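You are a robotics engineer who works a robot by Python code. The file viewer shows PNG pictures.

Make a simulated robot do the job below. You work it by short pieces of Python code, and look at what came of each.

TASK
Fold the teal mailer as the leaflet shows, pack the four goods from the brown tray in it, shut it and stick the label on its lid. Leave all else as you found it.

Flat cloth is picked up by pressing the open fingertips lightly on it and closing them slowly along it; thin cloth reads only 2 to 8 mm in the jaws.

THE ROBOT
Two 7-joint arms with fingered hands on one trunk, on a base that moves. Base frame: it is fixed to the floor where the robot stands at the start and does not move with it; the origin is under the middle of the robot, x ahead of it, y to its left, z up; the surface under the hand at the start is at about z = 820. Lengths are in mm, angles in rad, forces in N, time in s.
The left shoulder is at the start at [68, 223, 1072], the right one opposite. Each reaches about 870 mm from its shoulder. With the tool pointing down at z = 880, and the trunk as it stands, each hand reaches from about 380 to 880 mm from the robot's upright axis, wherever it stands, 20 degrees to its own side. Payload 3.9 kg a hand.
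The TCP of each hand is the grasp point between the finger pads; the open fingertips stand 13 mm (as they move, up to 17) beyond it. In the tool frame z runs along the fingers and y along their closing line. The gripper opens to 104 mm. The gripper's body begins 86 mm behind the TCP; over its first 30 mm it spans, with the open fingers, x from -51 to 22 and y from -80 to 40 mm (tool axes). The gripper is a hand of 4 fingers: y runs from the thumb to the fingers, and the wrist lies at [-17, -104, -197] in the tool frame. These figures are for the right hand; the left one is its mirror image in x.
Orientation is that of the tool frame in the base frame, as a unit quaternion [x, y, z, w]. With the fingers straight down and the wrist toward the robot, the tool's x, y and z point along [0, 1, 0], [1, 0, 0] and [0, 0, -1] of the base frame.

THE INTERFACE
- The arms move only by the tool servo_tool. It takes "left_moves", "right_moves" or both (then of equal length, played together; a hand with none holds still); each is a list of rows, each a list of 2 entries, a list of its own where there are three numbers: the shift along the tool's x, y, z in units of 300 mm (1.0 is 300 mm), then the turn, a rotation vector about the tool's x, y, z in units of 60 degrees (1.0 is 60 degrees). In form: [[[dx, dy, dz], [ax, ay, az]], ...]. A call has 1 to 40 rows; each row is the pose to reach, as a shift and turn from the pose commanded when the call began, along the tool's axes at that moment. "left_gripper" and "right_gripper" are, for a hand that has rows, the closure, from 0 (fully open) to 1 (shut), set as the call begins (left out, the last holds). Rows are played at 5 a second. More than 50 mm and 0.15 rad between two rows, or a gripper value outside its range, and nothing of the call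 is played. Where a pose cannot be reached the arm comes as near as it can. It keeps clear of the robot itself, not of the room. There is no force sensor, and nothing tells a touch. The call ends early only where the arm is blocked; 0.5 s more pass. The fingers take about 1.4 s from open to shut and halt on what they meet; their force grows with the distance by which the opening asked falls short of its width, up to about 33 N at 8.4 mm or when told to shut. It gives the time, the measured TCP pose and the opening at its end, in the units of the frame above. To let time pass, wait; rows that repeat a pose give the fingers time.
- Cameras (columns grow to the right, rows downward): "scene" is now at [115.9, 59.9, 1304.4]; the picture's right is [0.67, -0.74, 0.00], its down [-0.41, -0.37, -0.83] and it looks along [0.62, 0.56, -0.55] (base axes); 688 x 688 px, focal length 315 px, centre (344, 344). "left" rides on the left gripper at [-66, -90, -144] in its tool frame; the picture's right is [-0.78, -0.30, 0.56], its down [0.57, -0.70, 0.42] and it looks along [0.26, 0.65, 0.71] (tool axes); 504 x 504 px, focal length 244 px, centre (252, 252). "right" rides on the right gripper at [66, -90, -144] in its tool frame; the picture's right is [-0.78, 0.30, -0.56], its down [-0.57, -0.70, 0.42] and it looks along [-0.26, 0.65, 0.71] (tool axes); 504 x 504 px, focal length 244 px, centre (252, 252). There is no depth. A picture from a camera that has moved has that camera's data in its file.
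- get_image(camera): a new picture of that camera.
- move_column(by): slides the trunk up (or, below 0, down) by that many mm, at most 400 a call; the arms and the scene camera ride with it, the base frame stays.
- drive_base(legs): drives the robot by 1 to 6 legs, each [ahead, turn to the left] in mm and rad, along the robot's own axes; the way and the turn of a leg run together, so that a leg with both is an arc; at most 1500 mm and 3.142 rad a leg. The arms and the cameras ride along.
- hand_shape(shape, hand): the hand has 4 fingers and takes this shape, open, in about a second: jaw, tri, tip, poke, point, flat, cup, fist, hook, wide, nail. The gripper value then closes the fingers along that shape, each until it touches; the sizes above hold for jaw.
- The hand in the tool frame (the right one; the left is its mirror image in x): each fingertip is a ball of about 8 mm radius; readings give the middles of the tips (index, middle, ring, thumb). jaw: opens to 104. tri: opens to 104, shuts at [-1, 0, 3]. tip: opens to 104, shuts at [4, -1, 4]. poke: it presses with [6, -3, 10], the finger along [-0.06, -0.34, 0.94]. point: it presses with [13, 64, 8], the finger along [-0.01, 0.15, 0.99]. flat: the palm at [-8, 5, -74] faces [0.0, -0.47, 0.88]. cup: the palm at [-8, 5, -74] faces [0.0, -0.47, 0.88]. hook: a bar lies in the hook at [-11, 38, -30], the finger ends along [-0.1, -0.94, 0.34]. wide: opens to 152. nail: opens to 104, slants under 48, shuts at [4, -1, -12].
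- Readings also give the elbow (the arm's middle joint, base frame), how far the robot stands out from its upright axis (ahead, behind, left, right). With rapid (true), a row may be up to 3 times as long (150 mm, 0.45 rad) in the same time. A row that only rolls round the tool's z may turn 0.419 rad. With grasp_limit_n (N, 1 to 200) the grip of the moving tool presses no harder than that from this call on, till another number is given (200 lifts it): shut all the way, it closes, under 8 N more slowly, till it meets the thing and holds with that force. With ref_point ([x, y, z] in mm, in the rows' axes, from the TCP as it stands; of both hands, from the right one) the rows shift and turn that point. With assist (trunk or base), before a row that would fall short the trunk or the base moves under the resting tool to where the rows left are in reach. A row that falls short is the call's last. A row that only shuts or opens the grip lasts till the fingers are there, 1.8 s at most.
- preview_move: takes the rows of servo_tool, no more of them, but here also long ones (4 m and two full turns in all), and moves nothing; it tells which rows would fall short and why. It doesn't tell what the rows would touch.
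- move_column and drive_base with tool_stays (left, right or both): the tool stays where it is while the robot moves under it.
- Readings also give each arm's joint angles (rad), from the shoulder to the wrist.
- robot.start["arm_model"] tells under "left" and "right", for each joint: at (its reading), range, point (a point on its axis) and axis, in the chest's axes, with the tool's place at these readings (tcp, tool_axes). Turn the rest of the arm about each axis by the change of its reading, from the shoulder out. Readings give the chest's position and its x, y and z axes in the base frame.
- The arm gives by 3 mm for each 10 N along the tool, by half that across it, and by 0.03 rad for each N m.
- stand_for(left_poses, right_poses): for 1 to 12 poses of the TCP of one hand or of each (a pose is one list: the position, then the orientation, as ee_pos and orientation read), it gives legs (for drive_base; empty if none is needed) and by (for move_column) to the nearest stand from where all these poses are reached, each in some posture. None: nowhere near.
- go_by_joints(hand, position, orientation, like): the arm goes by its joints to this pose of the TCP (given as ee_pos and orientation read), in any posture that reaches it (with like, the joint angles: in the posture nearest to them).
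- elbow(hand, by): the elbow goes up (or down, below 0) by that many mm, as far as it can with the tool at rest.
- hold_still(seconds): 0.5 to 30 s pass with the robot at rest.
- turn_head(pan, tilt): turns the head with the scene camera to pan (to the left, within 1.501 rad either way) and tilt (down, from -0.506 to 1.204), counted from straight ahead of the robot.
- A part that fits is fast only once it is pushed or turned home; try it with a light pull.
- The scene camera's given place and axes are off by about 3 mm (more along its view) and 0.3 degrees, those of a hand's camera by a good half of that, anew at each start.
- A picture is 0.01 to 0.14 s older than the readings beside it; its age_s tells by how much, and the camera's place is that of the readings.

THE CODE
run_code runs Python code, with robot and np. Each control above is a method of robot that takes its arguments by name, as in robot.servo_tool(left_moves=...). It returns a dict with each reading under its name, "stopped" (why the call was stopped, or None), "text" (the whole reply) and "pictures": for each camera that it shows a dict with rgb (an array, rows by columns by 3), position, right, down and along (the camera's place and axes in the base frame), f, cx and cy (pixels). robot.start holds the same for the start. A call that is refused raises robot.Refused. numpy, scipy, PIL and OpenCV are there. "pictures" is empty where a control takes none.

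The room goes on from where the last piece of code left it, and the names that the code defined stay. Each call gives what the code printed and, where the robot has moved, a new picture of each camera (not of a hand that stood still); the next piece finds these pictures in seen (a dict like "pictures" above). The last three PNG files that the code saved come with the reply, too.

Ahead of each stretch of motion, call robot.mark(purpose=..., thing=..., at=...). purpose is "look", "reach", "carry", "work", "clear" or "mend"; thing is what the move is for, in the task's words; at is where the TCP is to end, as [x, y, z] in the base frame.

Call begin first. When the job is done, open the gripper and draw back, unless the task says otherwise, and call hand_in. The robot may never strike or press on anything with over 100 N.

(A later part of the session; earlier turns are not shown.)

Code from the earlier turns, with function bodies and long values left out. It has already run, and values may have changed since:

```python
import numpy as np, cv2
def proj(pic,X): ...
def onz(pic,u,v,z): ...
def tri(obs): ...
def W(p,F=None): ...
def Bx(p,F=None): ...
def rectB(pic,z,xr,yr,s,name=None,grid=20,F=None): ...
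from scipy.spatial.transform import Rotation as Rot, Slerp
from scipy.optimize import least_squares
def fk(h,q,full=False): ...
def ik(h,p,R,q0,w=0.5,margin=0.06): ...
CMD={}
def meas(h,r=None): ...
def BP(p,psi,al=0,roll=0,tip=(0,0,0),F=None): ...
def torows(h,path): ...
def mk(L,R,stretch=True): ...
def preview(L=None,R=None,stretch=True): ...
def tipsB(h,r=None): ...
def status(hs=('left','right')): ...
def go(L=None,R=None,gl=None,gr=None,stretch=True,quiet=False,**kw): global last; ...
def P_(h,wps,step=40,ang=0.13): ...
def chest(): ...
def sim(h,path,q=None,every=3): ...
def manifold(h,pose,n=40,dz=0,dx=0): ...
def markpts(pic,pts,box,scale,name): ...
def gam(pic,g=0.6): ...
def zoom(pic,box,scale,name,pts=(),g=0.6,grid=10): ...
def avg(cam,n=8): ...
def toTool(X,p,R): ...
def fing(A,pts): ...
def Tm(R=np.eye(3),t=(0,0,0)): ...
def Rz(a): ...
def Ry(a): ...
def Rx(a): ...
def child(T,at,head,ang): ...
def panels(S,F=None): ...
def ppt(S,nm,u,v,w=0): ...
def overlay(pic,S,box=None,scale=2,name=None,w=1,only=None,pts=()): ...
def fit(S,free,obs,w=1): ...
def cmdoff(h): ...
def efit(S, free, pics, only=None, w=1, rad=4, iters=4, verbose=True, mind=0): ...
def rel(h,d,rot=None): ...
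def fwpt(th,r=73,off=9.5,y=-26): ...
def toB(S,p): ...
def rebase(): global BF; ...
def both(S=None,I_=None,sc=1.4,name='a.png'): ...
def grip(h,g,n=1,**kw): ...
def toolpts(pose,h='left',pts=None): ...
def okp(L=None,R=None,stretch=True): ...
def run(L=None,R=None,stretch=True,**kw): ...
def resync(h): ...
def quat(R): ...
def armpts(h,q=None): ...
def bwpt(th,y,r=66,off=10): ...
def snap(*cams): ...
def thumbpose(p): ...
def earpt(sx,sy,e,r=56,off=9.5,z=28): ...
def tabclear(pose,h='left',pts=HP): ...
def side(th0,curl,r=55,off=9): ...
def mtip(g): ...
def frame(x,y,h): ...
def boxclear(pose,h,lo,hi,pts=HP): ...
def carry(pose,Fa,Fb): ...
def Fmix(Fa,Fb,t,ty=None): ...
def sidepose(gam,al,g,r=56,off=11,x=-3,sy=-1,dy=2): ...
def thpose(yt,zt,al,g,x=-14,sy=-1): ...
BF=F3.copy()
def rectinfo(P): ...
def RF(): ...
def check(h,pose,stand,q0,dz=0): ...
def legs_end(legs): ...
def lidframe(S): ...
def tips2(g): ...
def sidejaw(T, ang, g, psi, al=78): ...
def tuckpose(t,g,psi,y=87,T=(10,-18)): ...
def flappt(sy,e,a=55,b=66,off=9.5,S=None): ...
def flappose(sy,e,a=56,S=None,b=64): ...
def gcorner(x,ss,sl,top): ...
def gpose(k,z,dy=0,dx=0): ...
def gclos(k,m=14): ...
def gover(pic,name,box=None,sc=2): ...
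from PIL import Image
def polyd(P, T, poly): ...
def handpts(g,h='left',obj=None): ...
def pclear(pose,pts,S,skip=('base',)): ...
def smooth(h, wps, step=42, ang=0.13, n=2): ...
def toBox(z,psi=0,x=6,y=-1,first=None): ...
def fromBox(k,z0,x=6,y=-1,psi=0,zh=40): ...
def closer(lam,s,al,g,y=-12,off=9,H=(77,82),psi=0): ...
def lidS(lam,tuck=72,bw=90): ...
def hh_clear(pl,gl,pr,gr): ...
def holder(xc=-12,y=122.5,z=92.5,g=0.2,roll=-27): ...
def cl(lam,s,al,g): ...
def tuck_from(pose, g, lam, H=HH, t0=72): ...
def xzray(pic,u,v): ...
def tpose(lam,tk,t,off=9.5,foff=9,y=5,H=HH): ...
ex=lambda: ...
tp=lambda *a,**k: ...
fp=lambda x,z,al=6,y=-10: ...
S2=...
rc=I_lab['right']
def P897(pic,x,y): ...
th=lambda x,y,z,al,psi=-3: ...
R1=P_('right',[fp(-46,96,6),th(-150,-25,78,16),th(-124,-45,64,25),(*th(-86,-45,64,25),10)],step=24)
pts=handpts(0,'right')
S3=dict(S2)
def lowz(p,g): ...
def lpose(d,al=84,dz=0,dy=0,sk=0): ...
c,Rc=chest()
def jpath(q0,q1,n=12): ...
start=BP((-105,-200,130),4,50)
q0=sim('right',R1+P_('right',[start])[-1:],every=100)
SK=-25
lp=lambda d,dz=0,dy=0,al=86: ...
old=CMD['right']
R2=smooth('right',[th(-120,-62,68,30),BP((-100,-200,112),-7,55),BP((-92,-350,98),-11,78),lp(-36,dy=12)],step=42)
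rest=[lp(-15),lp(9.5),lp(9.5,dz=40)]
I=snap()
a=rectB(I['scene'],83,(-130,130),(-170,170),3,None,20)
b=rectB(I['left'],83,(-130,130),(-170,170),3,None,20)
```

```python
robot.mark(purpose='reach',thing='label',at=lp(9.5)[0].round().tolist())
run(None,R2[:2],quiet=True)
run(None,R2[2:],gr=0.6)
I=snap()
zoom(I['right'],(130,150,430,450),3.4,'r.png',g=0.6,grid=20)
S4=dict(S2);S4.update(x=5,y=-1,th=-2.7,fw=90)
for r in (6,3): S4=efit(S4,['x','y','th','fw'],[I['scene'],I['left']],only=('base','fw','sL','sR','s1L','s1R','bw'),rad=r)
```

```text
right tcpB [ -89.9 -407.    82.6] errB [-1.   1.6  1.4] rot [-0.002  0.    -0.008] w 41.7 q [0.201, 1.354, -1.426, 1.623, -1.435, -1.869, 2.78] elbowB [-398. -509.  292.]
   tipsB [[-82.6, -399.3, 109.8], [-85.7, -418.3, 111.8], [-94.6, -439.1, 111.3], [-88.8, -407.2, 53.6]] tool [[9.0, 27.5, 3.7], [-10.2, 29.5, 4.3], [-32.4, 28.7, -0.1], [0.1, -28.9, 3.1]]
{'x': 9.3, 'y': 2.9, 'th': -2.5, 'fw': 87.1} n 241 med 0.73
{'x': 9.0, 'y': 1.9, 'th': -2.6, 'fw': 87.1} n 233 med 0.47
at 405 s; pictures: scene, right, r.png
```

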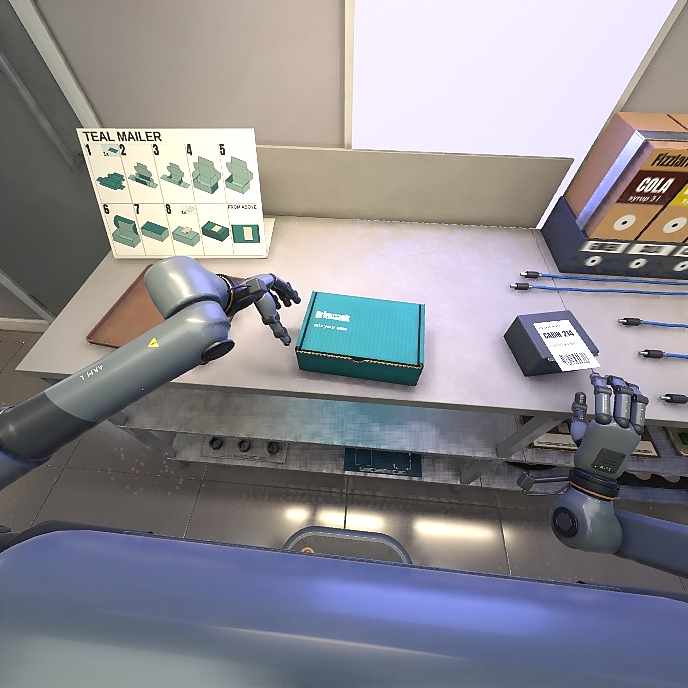

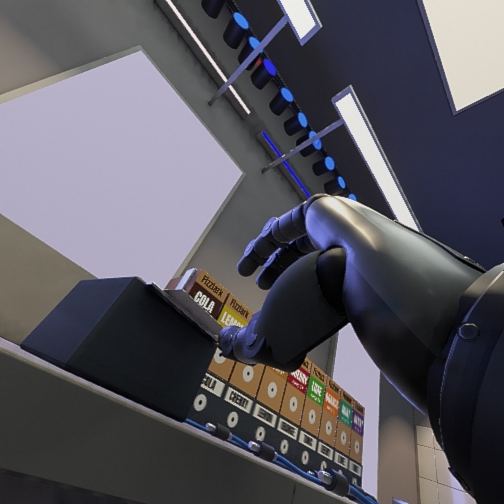

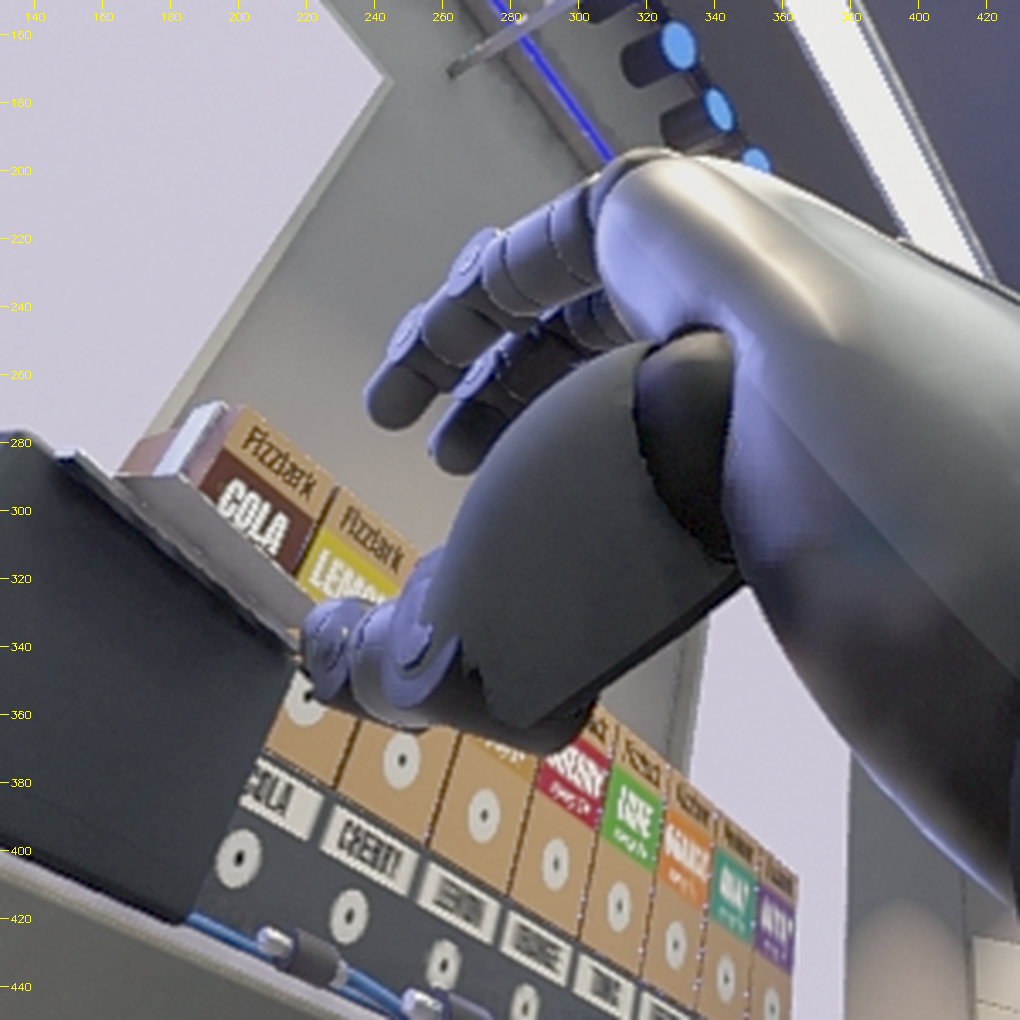

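```python
r=I['right'];sc=I['scene']
cs=[(510.6,88.5,901),(520.1,13.1,901),(532.5,91.3,899),(542,16,899)]
uv=[proj(r,np.array(c,float)) for c in cs];print(np.round(uv,1))
zoom(r,(135,265,245,365),9,'r.png',pts=(),g=0.55,grid=10)
zoom(sc,(520,310,610,380),10,'c.png',g=1.2,grid=10)
I_shut=I
```

```text
[[191.5 283.8]
 [240.9 332.3]
 [172.1 286.3]
 [222.6 332.1]]
at 405 s; pictures: r.png, c.png
```

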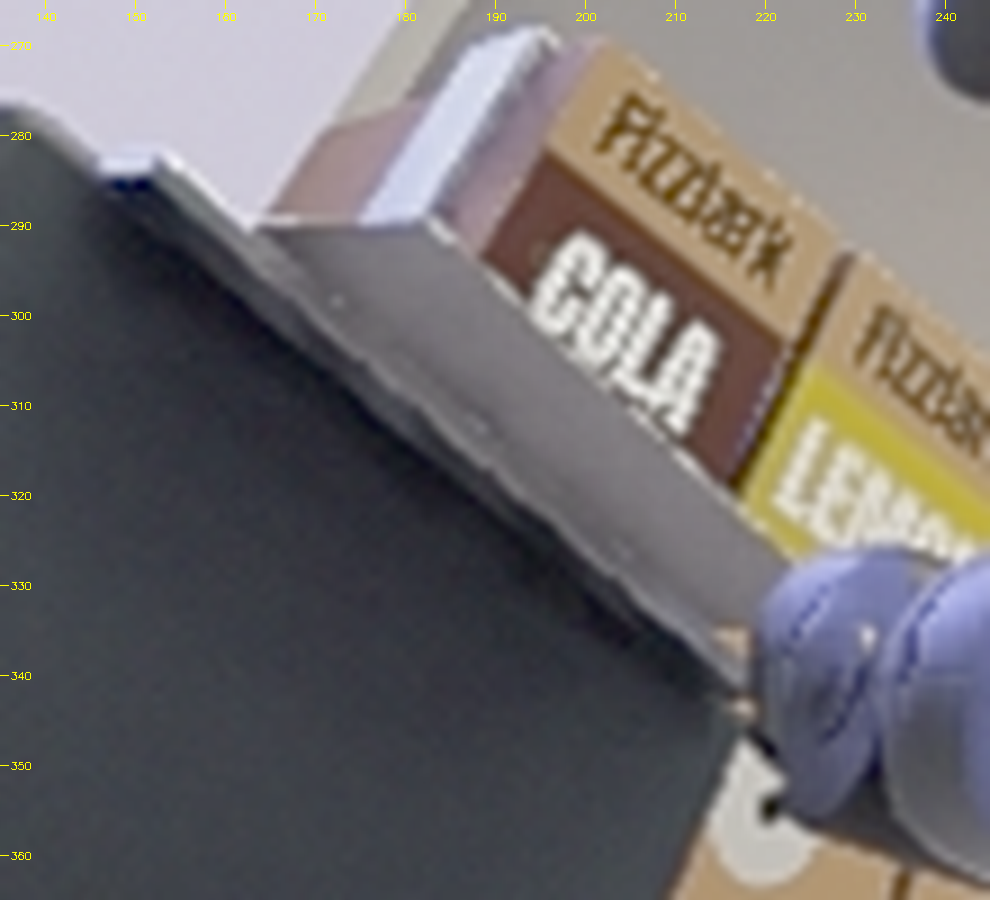

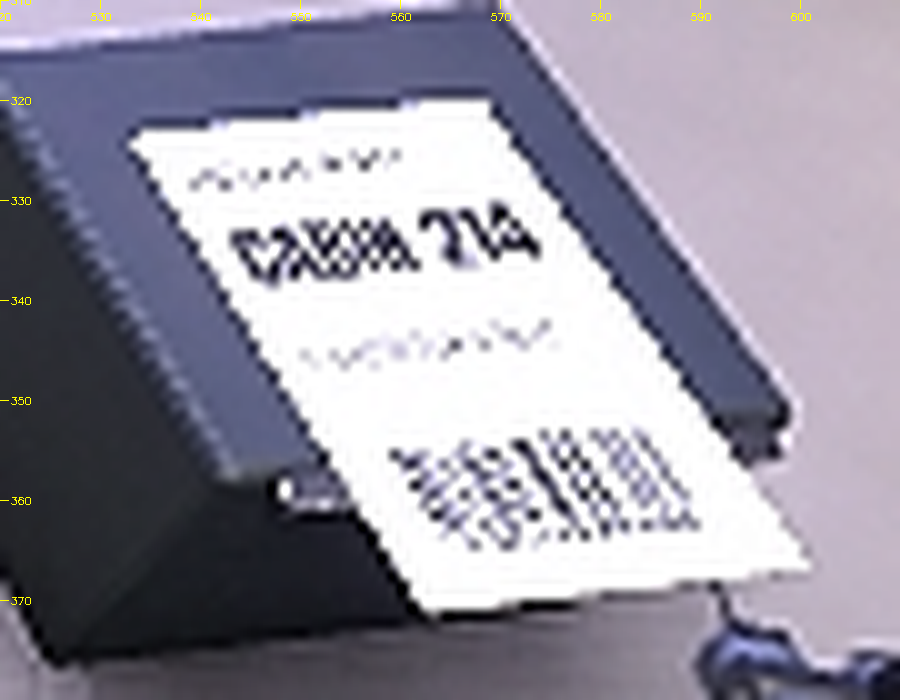

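```python
print(r['position'],rc['position'])
X,res=tri([(r,182.7,289.3),(sc,562.3,371.7),(rc,*P897(rc,512.5,89))]);print(X,res)
print(tri([(r,182.7,289.3),(rc,*P897(rc,512.5,89))]))
print(tri([(r,182.7,289.3),(sc,562.3,371.7)]))
print('bar',tri([(r,152.7,282.3),(rc,*P897(rc,534.3,103.5))]))
print('disp corner',tri([(r,137,276.5),(rc,*P897(rc,543,113.5))]))
for uv in ((562.3,371.7),(601,366.7),(569,320),(532.7,323.3)): print(onz(sc,*uv,X[2]).round(1))
```

```text
[351.6 169.  822.5] [ 446.3   80.3 1179.8]
[513.27357511  88.35547428 896.36618848] [array([ 3.9, -0.2]), array([-2.1, -0.1]), array([0.2, 1.1])]
(array([513.49894751,  89.94174534, 894.39725329]), [array([1. , 0.8]), array([ 0.9, -0.9])])
(array([514.21722902,  87.54395181, 896.31241752]), [array([3.9, 0.6]), array([-1.9, -0.5])])
bar (array([535.78234214, 104.53911987, 892.99187739]), [array([0.7, 0.6]), array([ 0.6, -0.7])])
disp corner (array([544.73076433, 114.60570863, 892.38910889]), [array([0.5, 0.5]), array([ 0.4, -0.5])])
[513.2  84.5 896.4]
[524.1   7.6 896.4]
[637.8  20.2 896.4]
[628.9  98.9 896.4]
at 405 s; pictures: none, as the robot has not moved
```

```python
LB=dict(near=np.array([518.3,52,894.8]),hd=7.3)
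print(lowz(lp(10.5),0.6))
R=P_('right',[lp(-8,dy=7),(*lp(10.5,dy=2),10)],step=18)
run(None,R)
robot.mark(purpose='carry',thing='label',at=W((-40,-20,118)).round().tolist())
grip('right',1.0,1,grasp_limit_n=18)
I=snap()
zoom(I['right'],(170,240,330,400),6,'r.png',g=0.55,grid=20);zoom(I['scene'],(500,300,660,430),6,'c.png',g=1.0,grid=20)
```

```text
10
right tcpB [ -39.1 -405.6   75.6] errB [-0.7  0.1  0.6] rot [-0.001  0.001 -0.007] w 41.9 q [0.216, 1.264, -1.311, 1.508, -1.443, -1.738, 2.789] elbowB [-390. -501.  268.]
   tipsB [[-31.8, -397.9, 102.8], [-34.9, -416.9, 104.7], [-43.7, -437.7, 104.3], [-38.1, -405.8, 46.6]] tool [[9.0, 27.5, 3.7], [-10.2, 29.5, 4.3], [-32.4, 28.7, -0.1], [0.1, -28.9, 3.1]]
right tcpB [ -39.  -405.7   75.8] errB [-0.5  0.1  0.8] rot [-0.001  0.001 -0.007] w 0.3 q [0.216, 1.264, -1.311, 1.508, -1.443, -1.738, 2.789] elbowB [-390. -501.  268.]
   tipsB [[-33.7, -399.5, 82.5], [-36.5, -417.2, 82.2], [-44.0, -434.7, 79.4], [-36.8, -406.5, 68.4]] tool [[7.2, 7.0, 3.5], [-10.7, 6.7, 4.3], [-29.4, 3.6, 0.7], [-0.3, -7.2, 2.8]]
at 409 s; pictures: scene, right, r.png, c.png
```

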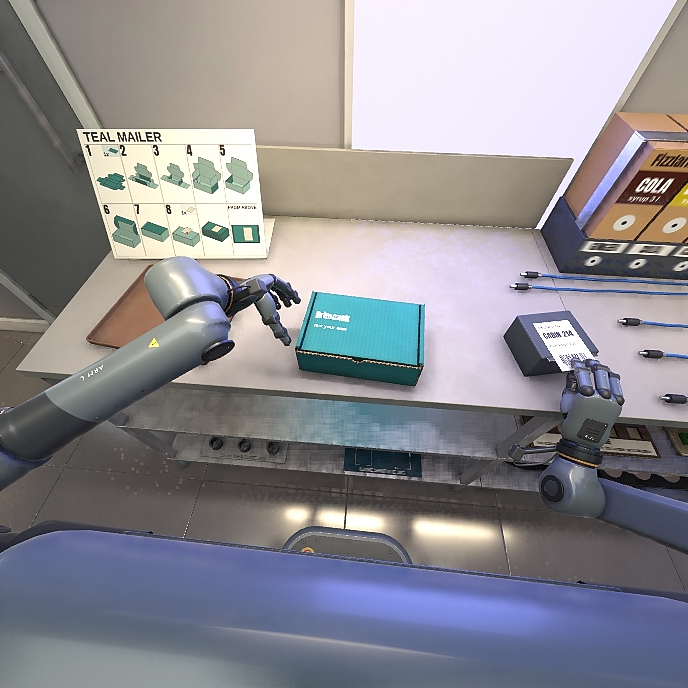

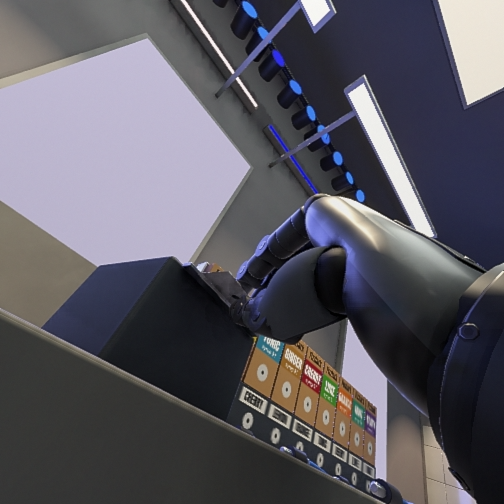

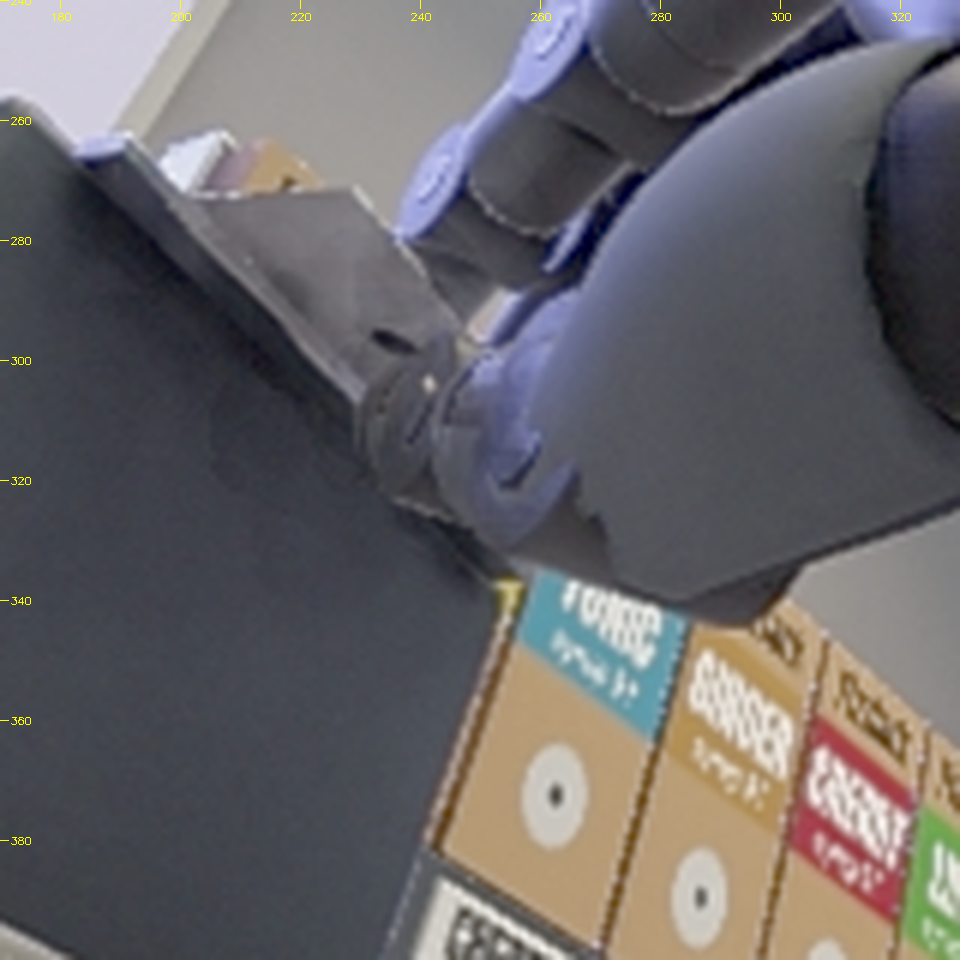

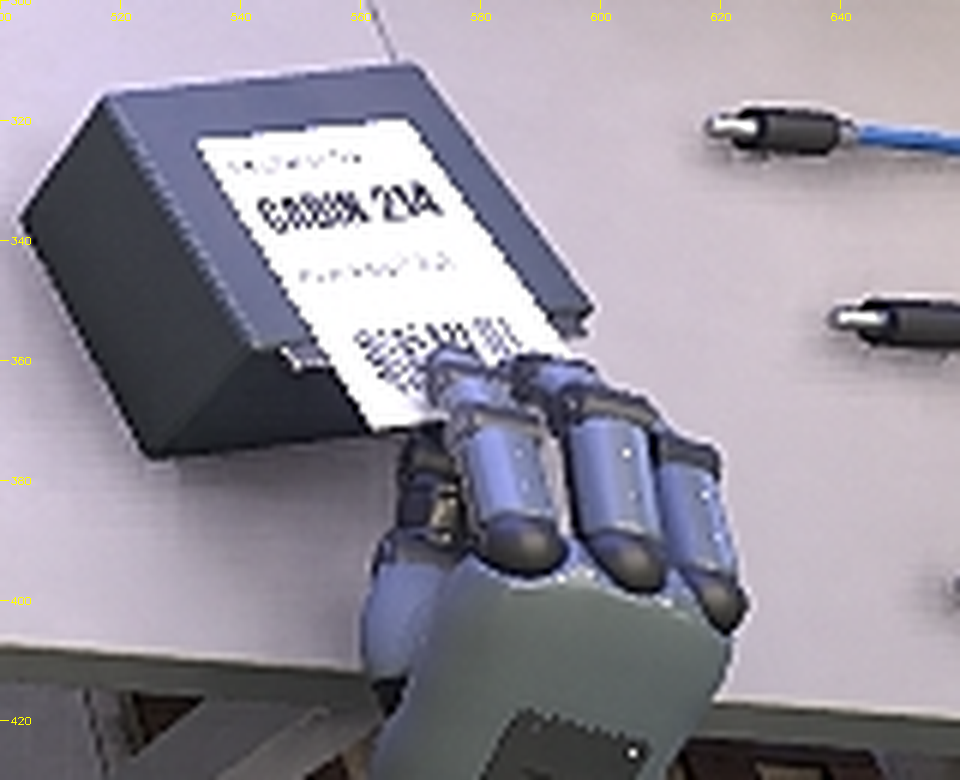

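```python
R=[lp(10.5-a,dz=b,dy=2) for a,b in ((1,3),(4,8),(8,14),(13,22),(20,32))]
run(None,R)
I=snap()
zoom(I['right'],(100,200,330,400),4.4,'r.png',g=0.55,grid=20);zoom(I['scene'],(500,290,680,430),5.5,'c.png',g=1.0,grid=20)
```

```text
right tcpB [ -57.9 -409.1  107.6] errB [-0.1  1.5  0.6] rot [-0.001  0.001 -0.   ] w 0.3 q [0.176, 1.389, -1.295, 1.658, -1.438, -1.756, 2.77] elbowB [-404. -514.  303.]
   tipsB [[-53.1, -402.9, 111.4], [-55.2, -421.2, 112.5], [-63.2, -439.5, 110.0], [-56.5, -409.7, 100.9]] tool [[7.0, 4.0, 3.3], [-11.3, 5.2, 4.7], [-30.8, 2.4, 0.6], [-0.3, -6.6, 2.0]]
at 410 s; pictures: scene, right, r.png, c.png
```

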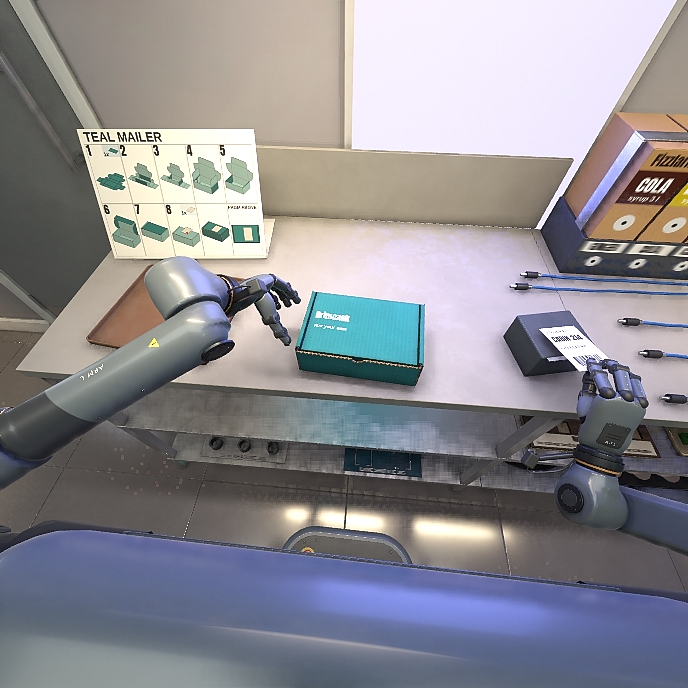

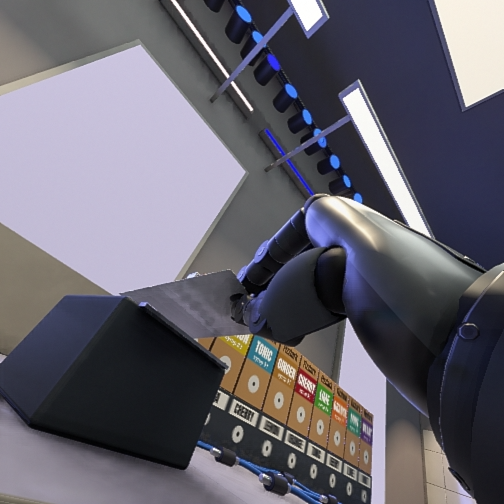

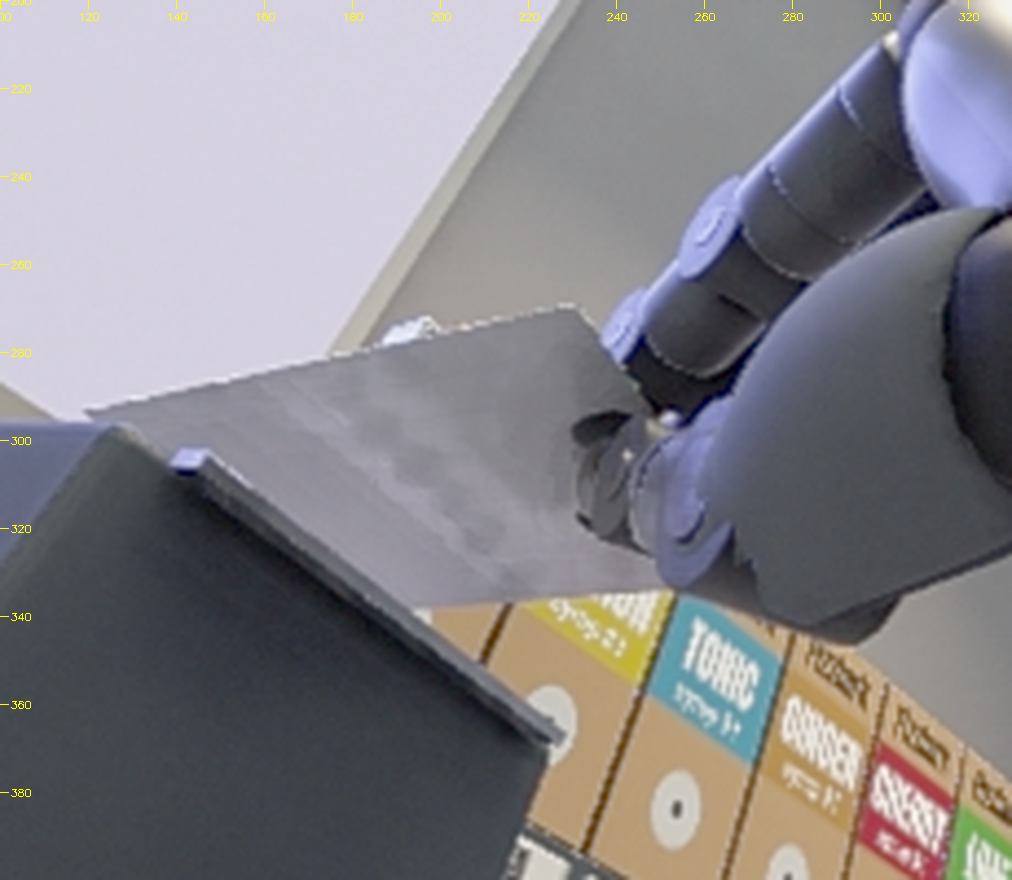

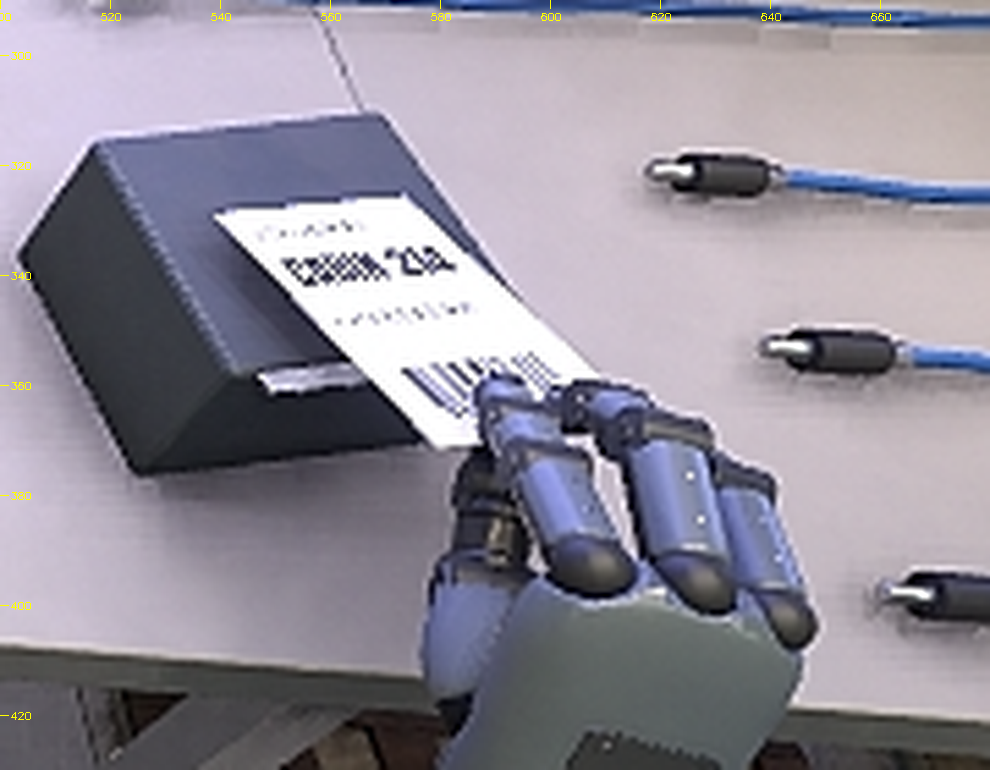

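```python
LL_,LW=115.5,76.5
def lcorn(x):
    # x: near-edge centre (3), heading, pitch (down), roll in degrees -> corners NL,FL,FR,NR
    Rm=Rot.from_euler('ZYX',x[3:6],degrees=True).as_matrix()
    return x[:3]+np.array([[0,LW/2,0],[LL_,LW/2,0],[LL_,-LW/2,0],[0,-LW/2,0]])@Rm.T,Rm
def lfit(pts,lines=(),x0=None,off=None):
    def f(x):
        C,_=lcorn(x);r=[]
        for pic,i,uv,w in pts: r+=list(w*(proj(pic,C[i])-uv))
        for pic,i,j,uv,w in lines:
            a,b=proj(pic,C[i]),proj(pic,C[j]);d=(b-a)/np.linalg.norm(b-a);r.append(w*((np.array(uv)-a)@[-d[1],d[0]]))
        return np.array(r)
    s=least_squares(f,x0);print(s.x.round(1),s.fun.round(1));return s.x
r=I['right'];sc=dict(I['scene']);sc['position']=sc['position']+[0,4.5,0]
x=lfit([(r,1,(119.3,293.2),1),(r,0,(231,269),1),(sc,1,(539,328.7),1),(sc,2,(573.7,325.3),1),(sc,0,(578.5,371.3),1)],[(r,2,3,(194,337.7),1),(r,2,3,(250,333),1),(sc,2,3,(608,358),1),(r,0,3,(244,286),1)],x0=np.array([500,50,927,7,15,0.]))
C,Rm=lcorn(x);print(C.round(1))
p,R_=meas('right');print('in tool',((C-p)@R_).round(1))
```

```text
[500.3  49.5 927.7   8.5  10.5   2. ] [ 0.2  0.4  0.4 -0.1 -0.4 -0.5 -0.3 -0.5 -0.8  0.   0.2 -0.3 -0.1  0.2]
[[494.8  87.4 929. ]
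 [607.1 104.2 907.9]
 [618.   28.5 905.2]
 [505.7  11.7 926.4]]
in tool [[ 27.3   0.  -19.9]
 [ 77.6 -13.8  83.2]
 [  8.8 -14.2 116.7]
 [-41.5  -0.3  13.6]]
at 410 s; pictures: none, as the robot has not moved
```

```python
p,R_=meas('right');LT=((C[1]+C[2])/2-p)@R_,R_.T@Rm   # far-edge centre and label axes in the tool frame
def labpose(far,hd,pitch,roll=0,LT_=None):
    t,Rt=LT_ or LT
    Rw=BF[:3,:3]@Rot.from_euler('ZYX',[hd,pitch,roll],degrees=True).as_matrix();R=Rw@Rt.T
    return W(far)-R@t,R
HD=-2.6;ax=np.array([np.cos(np.radians(HD)),np.sin(np.radians(HD)),0]);lat=np.array([-ax[1],ax[0],0])
LC=np.array([7.5,-16,83.]);FAR=LC+ax*LL_/2
PT=23
Rh=labpose(FAR+[0,0,14],HD,PT)
R=smooth('right',[labpose((50,-350,112),12,13),labpose((52,-200,112),4,19),labpose(FAR+[-3,-40,22],HD,PT),Rh],step=40)
def labpts(P,LT_=None):
    t,Rt=LT_ or LT;return np.array([Bx(P[0]+P[1]@(t+Rt@[a,b,0])) for a,b in((-LL_,LW/2),(0,LW/2),(0,-LW/2),(-LL_,-LW/2))])
for P in R: print(Bx(P[0]).round(),labpts(P)[:,2].min().round(),pclear(P,handpts(1,'right'),S4))
Rf=labpose(FAR+[0,0,0.5],HD,PT);print(Bx(Rf[0]),pclear(Rf,handpts(1,'right'),S4))
sim('right',R+[Rf])
pin=lambda d,z,psi=-68,c=FAR: BP(c-ax*d+[0,0,z],psi,0,tip=(-3.5,0,3.5))
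L=smooth('left',[BP((10,120,135),-15,0,-15),pin(10,48)],step=20)
print(hh_clear(pin(10,10),1,Rf,1),hh_clear(pin(10,48),1,Rh,1))
sim('left',L+[pin(10,8)])
print(okp(L,R))
```

```text
[ -56. -379.  127.] 102.0 (179, 'sR', 'cam')
[ -55. -343.  137.] 110.0 (146, 'fw', 'cam')
[ -54. -306.  141.] 112.0 (115, 'fw', 'cam')
[ -53. -269.  144.] 112.0 (91, 'feR', 'cam')
[ -52. -232.  146.] 112.0 (76, 'fw', 'cam')
[ -50. -195.  147.] 111.0 (58, 'sR', 'then')
[ -47. -157.  148.] 110.0 (36, 'fw', 'then')
[ -44. -120.  149.] 108.0 (27, 's2R', 'tIP')
[-41. -83. 148.] 106.0 (28, 'fw', 'tIP')
[-38. -46. 147.] 103.0 (26, 'fw', 'tIP')
[-35.  -9. 141.] 97.0 (22, 'fw', 'tIP')
[-35.08922902  -9.09103207 127.10424996] (10, 'fw', 'tIP')
0 e 0.0 [ 0.19  1.41 -1.29  1.79 -1.43 -1.74  2.61] elb [-400. -514.  308.] wr [-260. -352.   41.]
3 e 0.0 [ 0.26  1.19 -1.29  1.96 -1.41 -1.73  2.14] elb [-377. -490.  254.] wr [-259. -224.   72.]
6 e 0.0 [ 0.35  0.8  -1.32  1.9  -1.41 -1.78  1.75] elb [-337. -415.  175.] wr [-253.  -94.   89.]
9 e 0.0 [ 0.45  0.37 -1.33  1.63 -1.41 -1.84  1.54] elb [-304. -302.  131.] wr [-241.   33.   96.]
11 e 0.0 [ 0.47  0.24 -1.34  1.46 -1.41 -1.86  1.57] elb [-302. -262.  125.] wr [-238.   70.   78.]
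(38, 'cam', 'iPIP') (53, 'tIP', 'itip')
0 e 0.0 [ 0.22  1.01 -0.49  2.3   0.7  -1.1   1.12] elb [-377.  446.  225.] wr [-108.  231.  293.]
3 e 0.0 [ 0.47  0.99 -0.6   2.2   0.88 -1.12  0.77] elb [-321.  433.  243.] wr [-66. 203. 316.]
6 e 0.0 [ 0.68  0.88 -0.72  2.05  1.03 -1.12  0.4 ] elb [-269.  402.  251.] wr [-23. 160. 324.]
9 e 0.0 [ 0.87  0.73 -0.81  1.85  1.19 -1.15  0.  ] elb [-220.  355.  263.] wr [ 21. 106. 329.]
11 e 0.0 [ 0.88  0.65 -0.88  1.73  1.2  -1.1  -0.16] elb [-213.  334.  253.] wr [ 35.  86. 291.]
True
at 410 s; pictures: scene
```

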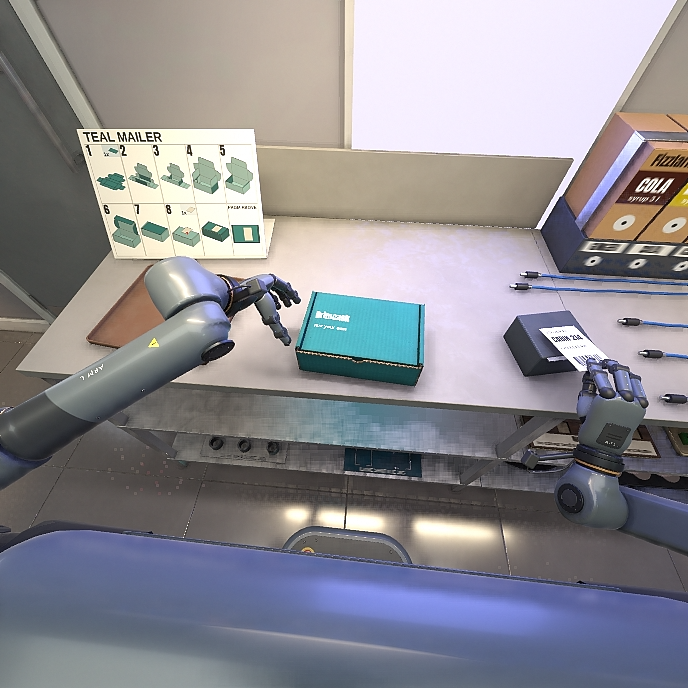

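```python
PT=21
Rh=labpose(FAR+[0,0,12],HD,PT)
R=smooth('right',[labpose((50,-350,112),12,13),labpose((52,-200,112),4,18),labpose(FAR+[-3,-40,21],HD,PT),Rh],step=36)
Lh=BP(FAR-ax*10+lat*22+[0,0,54],-68,0,tip=(-3.5,0,3.5))
L=smooth('left',[BP((5,125,138),-12,0,-17),Lh],step=20)
print(min(pclear(P,handpts(0.5),S4) for P in L))
robot.mark(purpose='carry',thing='label',at=labpose(FAR,HD,PT)[0].round().tolist())
run(L,R,gl=0.93)
I=snap()
zoom(I['left'],(140,120,504,484),2.8,'l.png',g=0.8,grid=20);zoom(I['right'],(60,180,360,400),3.4,'r.png',g=0.55,grid=20);zoom(I['scene'],(290,280,450,400),6,'c.png',g=1.0,grid=10)
```

```text
(29, 'sL', 'mtip')
left tcpB [ 59.2   3.9 141.2] errB [-0.2 -1.2  0.7] rot [ 0.003 -0.003  0.001] w 8.9 q [0.925, 0.737, -0.824, 1.803, 1.288, -1.166, -0.15] elbowB [-210.  351.  274.]
   tipsB [[56.1, -9.0, 136.8], [73.6, -2.8, 136.4], [91.5, 4.0, 141.3], [54.9, 15.3, 138.2]] tool [[-7.7, 10.8, 4.4], [10.8, 11.6, 4.8], [30.0, 12.0, 0.0], [0.3, -12.2, 3.0]]
right tcpB [-36.2  -7.5 136. ] errB [0.3 1.5 0.9] rot [-0.002  0.003  0.001] w 0.3 q [0.346, 0.195, -1.215, 1.466, -1.585, -1.74, 1.56] elbowB [-333. -258.  109.]
   tipsB [[-29.2, -3.0, 138.4], [-36.0, -19.4, 140.8], [-50.1, -32.7, 139.2], [-36.3, -8.7, 129.2]] tool [[7.0, 4.0, 3.3], [-10.9, 4.8, 4.8], [-28.9, -0.2, -0.5], [-0.3, -6.6, 2.0]]
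at 413 s; pictures: scene, right, left, l.png, r.png, c.png
```

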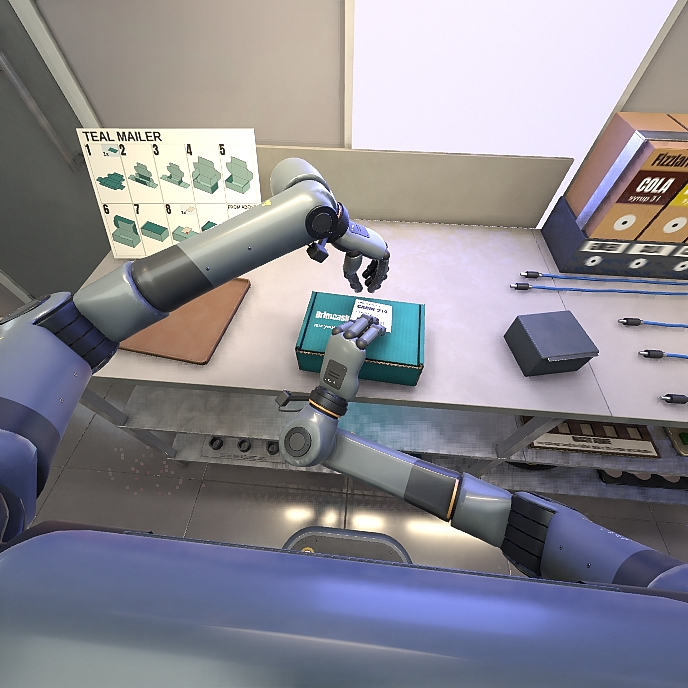

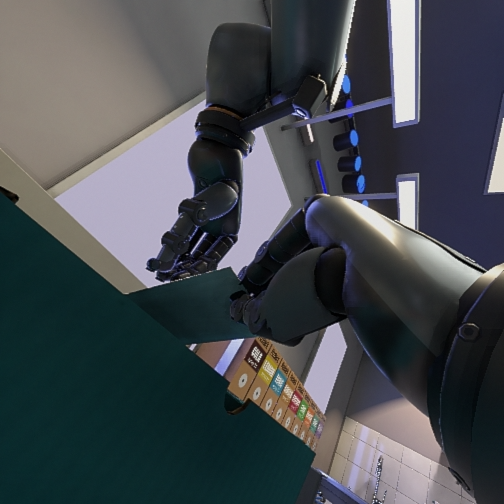

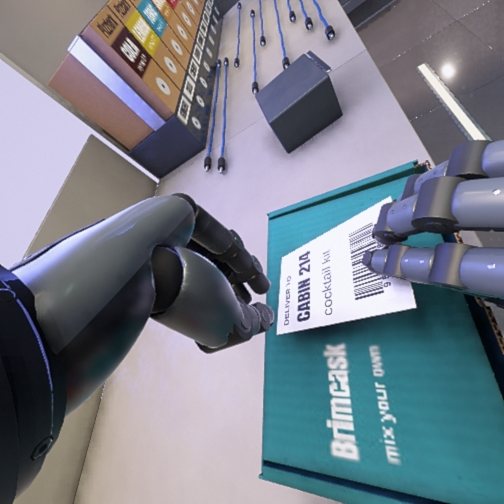

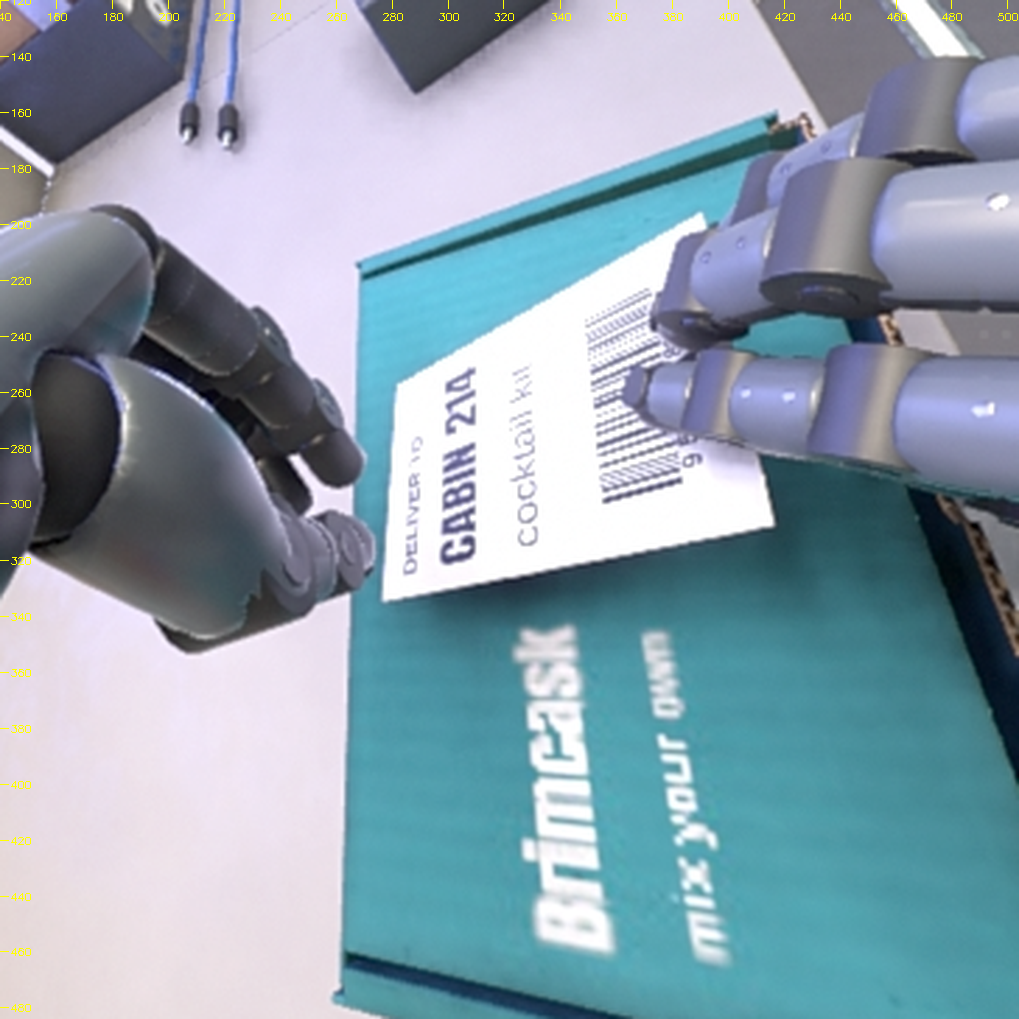

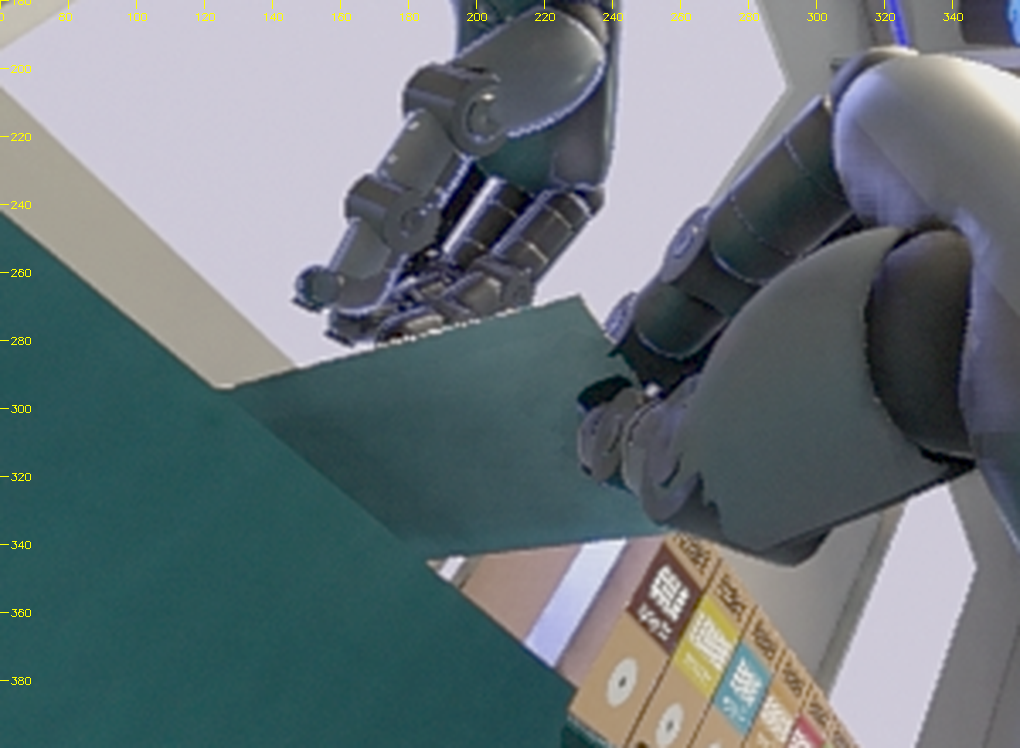

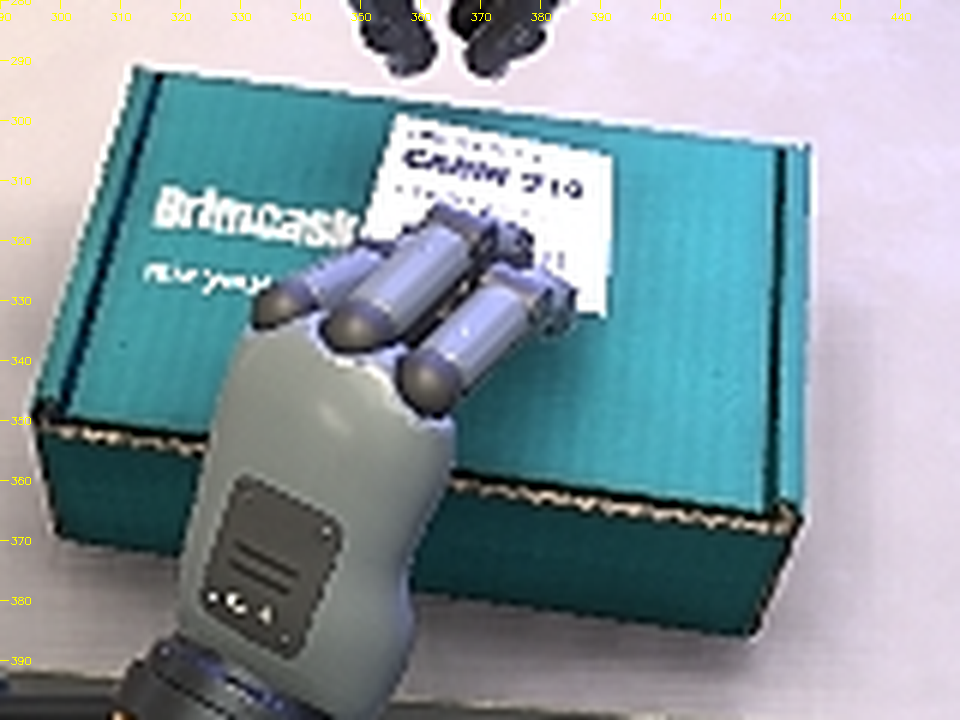

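```python
l=I['left'];r=I['right'];sc=dict(I['scene']);sc['position']=sc['position']+[0,4.5,0]
zl=lambda a,b:(140+a/2.8,120+b/2.8);zr=lambda a,b:(60+a/3.4,180+b/3.4);zs=lambda a,b:(290+a/6,280+b/6)
x=lfit([(l,0,zl(775,526),1),(l,1,zl(383,602),1),(l,2,zl(397,384),1),(l,3,zl(702,212),1),(r,0,zr(579,294),1),(sc,1,zs(395,113),.5),(sc,2,zs(613,155),.5),(sc,3,zs(607,318),.5)],
 [(r,0,1,zr(235,387),1),(r,2,3,zr(430,561),1),(r,2,3,zr(660,534),1)],x0=np.r_[W((-44,-13,135)),-9,21,0])
C,Rm=lcorn(x);print(np.array([Bx(c) for c in C]).round(1))
p,R_=meas('right');print('in tool',((C-p)@R_).round(1))
print('hd B',x[3]-np.degrees(np.arctan2(BF[1,0],BF[0,0])))
rectB(l,83,(-100,110),(-130,130),4,'b.png',10)
for nm,uv in (('backL lid',zl(345,953)),('backR lid',zl(361,277))): print(nm,Bx(onz(l,*uv,820+83.3)).round(1))
```

```text
[567.9 446.  957.   -9.8  23.5   3.5] [-0.4  1.1  0.  -0.5 -0.4  0.5 -0.1  0.6  1.8  0.4  0.7  0.4  0.4  0.2
  0.1 -0.4  0.4  0.1  0. ]
[[-37.2  24.2 139.2]
 [ 68.5  18.3  93.2]
 [ 62.4 -57.9  88.8]
 [-43.4 -51.9 134.9]]
in tool [[ 27.1   2.7 -16.7]
 [ 76.  -15.8  86.3]
 [  6.7 -21.2 118.3]
 [-42.2  -2.7  15.3]]
hd B -3.2162681210082287
backL lid [ 89.3 106.5  83.3]
backR lid [  79.  -118.1   83.3]
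at 413 s; pictures: b.png
```

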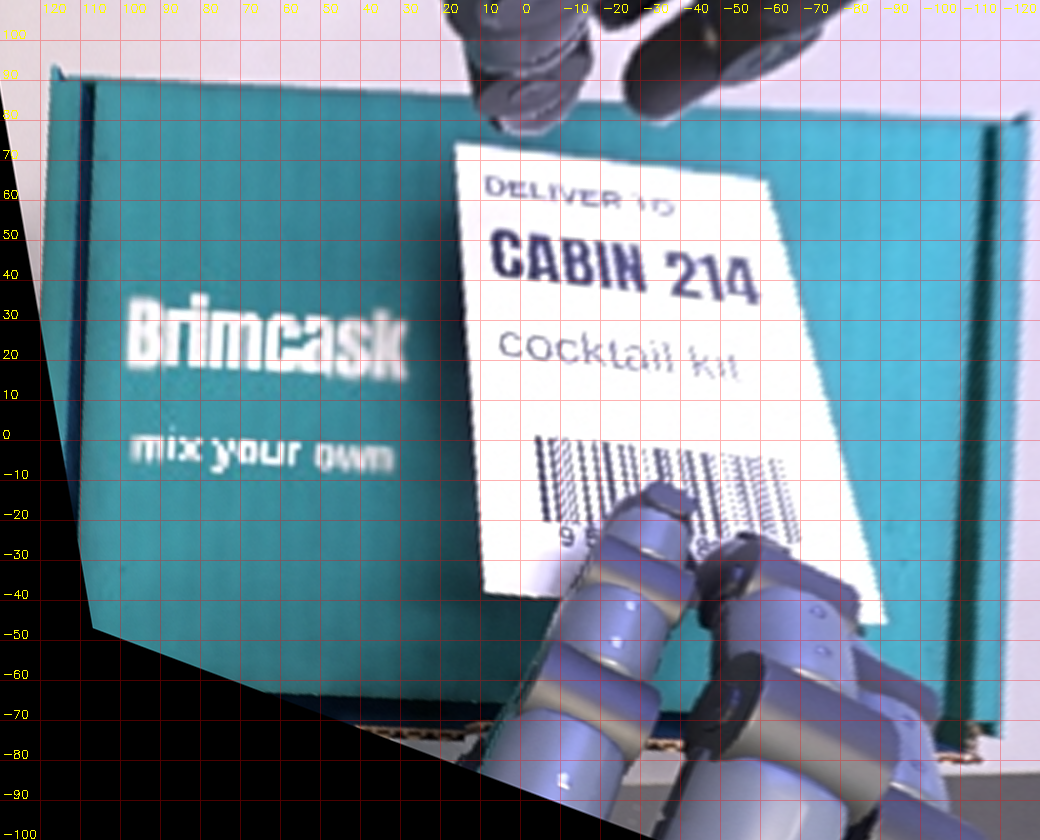

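```python
LT=((C[1]+C[2])/2-p)@R_,R_.T@Rm
LC=np.array([8.4,-18.8,83.3]);FAR=LC+ax*LL_/2;PT=22
pin=lambda d,z,psi=-69: BP(FAR-ax*d+[0,0,z],psi,0,tip=(-3.7,-0.7,3.7))
Rf=labpose(FAR+[0,0,-0.7],HD,PT);print(Bx(Rf[0]),pclear(Rf,handpts(1,'right'),S4))
R=[labpose(FAR+[0,0,4],HD,PT),labpose(FAR+[0,0,1],HD,PT),Rf,Rf,Rf]
L=[pin(10,42),pin(10,29),pin(10,19),pin(10,13),pin(10,10)]
robot.mark(purpose='work',thing='label: set its far edge on the lid and pin it',at=L[-1][0].round().tolist())
run(L,R)
I=snap();l=I['left']
rectB(l,83.5,(-100,110),(-130,130),4,'b.png',10);zoom(I['right'],(60,180,360,400),3.4,'r.png',g=0.55,grid=20)
```

```text
[-36.98657404 -10.15011564 124.57914095] (3, 'fw', 'tIP')
left tcpB [ 58.9 -20.8 102.1] errB [-0.9 -0.5  5.1] rot [ 0.001 -0.006  0.   ] w 8.3 q [0.909, 0.653, -0.892, 1.73, 1.216, -1.103, -0.168] elbowB [-208.  330.  256.]
   tipsB [[55.6, -33.6, 97.7], [73.2, -27.7, 97.4], [91.2, -21.2, 102.3], [56.1, -9.3, 100.6]] tool [[-7.7, 10.8, 4.4], [10.8, 11.6, 4.8], [30.0, 12.0, 0.0], [1.5, -11.7, 1.5]]
right tcpB [-36.4 -10.6 126.9] errB [ 0.6 -0.4  2.3] rot [0.005 0.008 0.001] w 0.3 q [0.347, 0.229, -1.237, 1.45, -1.604, -1.719, 1.576] elbowB [-333. -267.  109.]
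   tipsB [[-29.5, -5.6, 129.1], [-35.8, -22.2, 132.4], [-49.4, -36.0, 131.2], [-36.3, -12.1, 120.2]] tool [[7.0, 4.0, 3.3], [-10.9, 4.8, 4.8], [-28.9, -0.2, -0.5], [-0.3, -6.6, 2.0]]
at 415 s; pictures: scene, right, left, b.png, r.png
```

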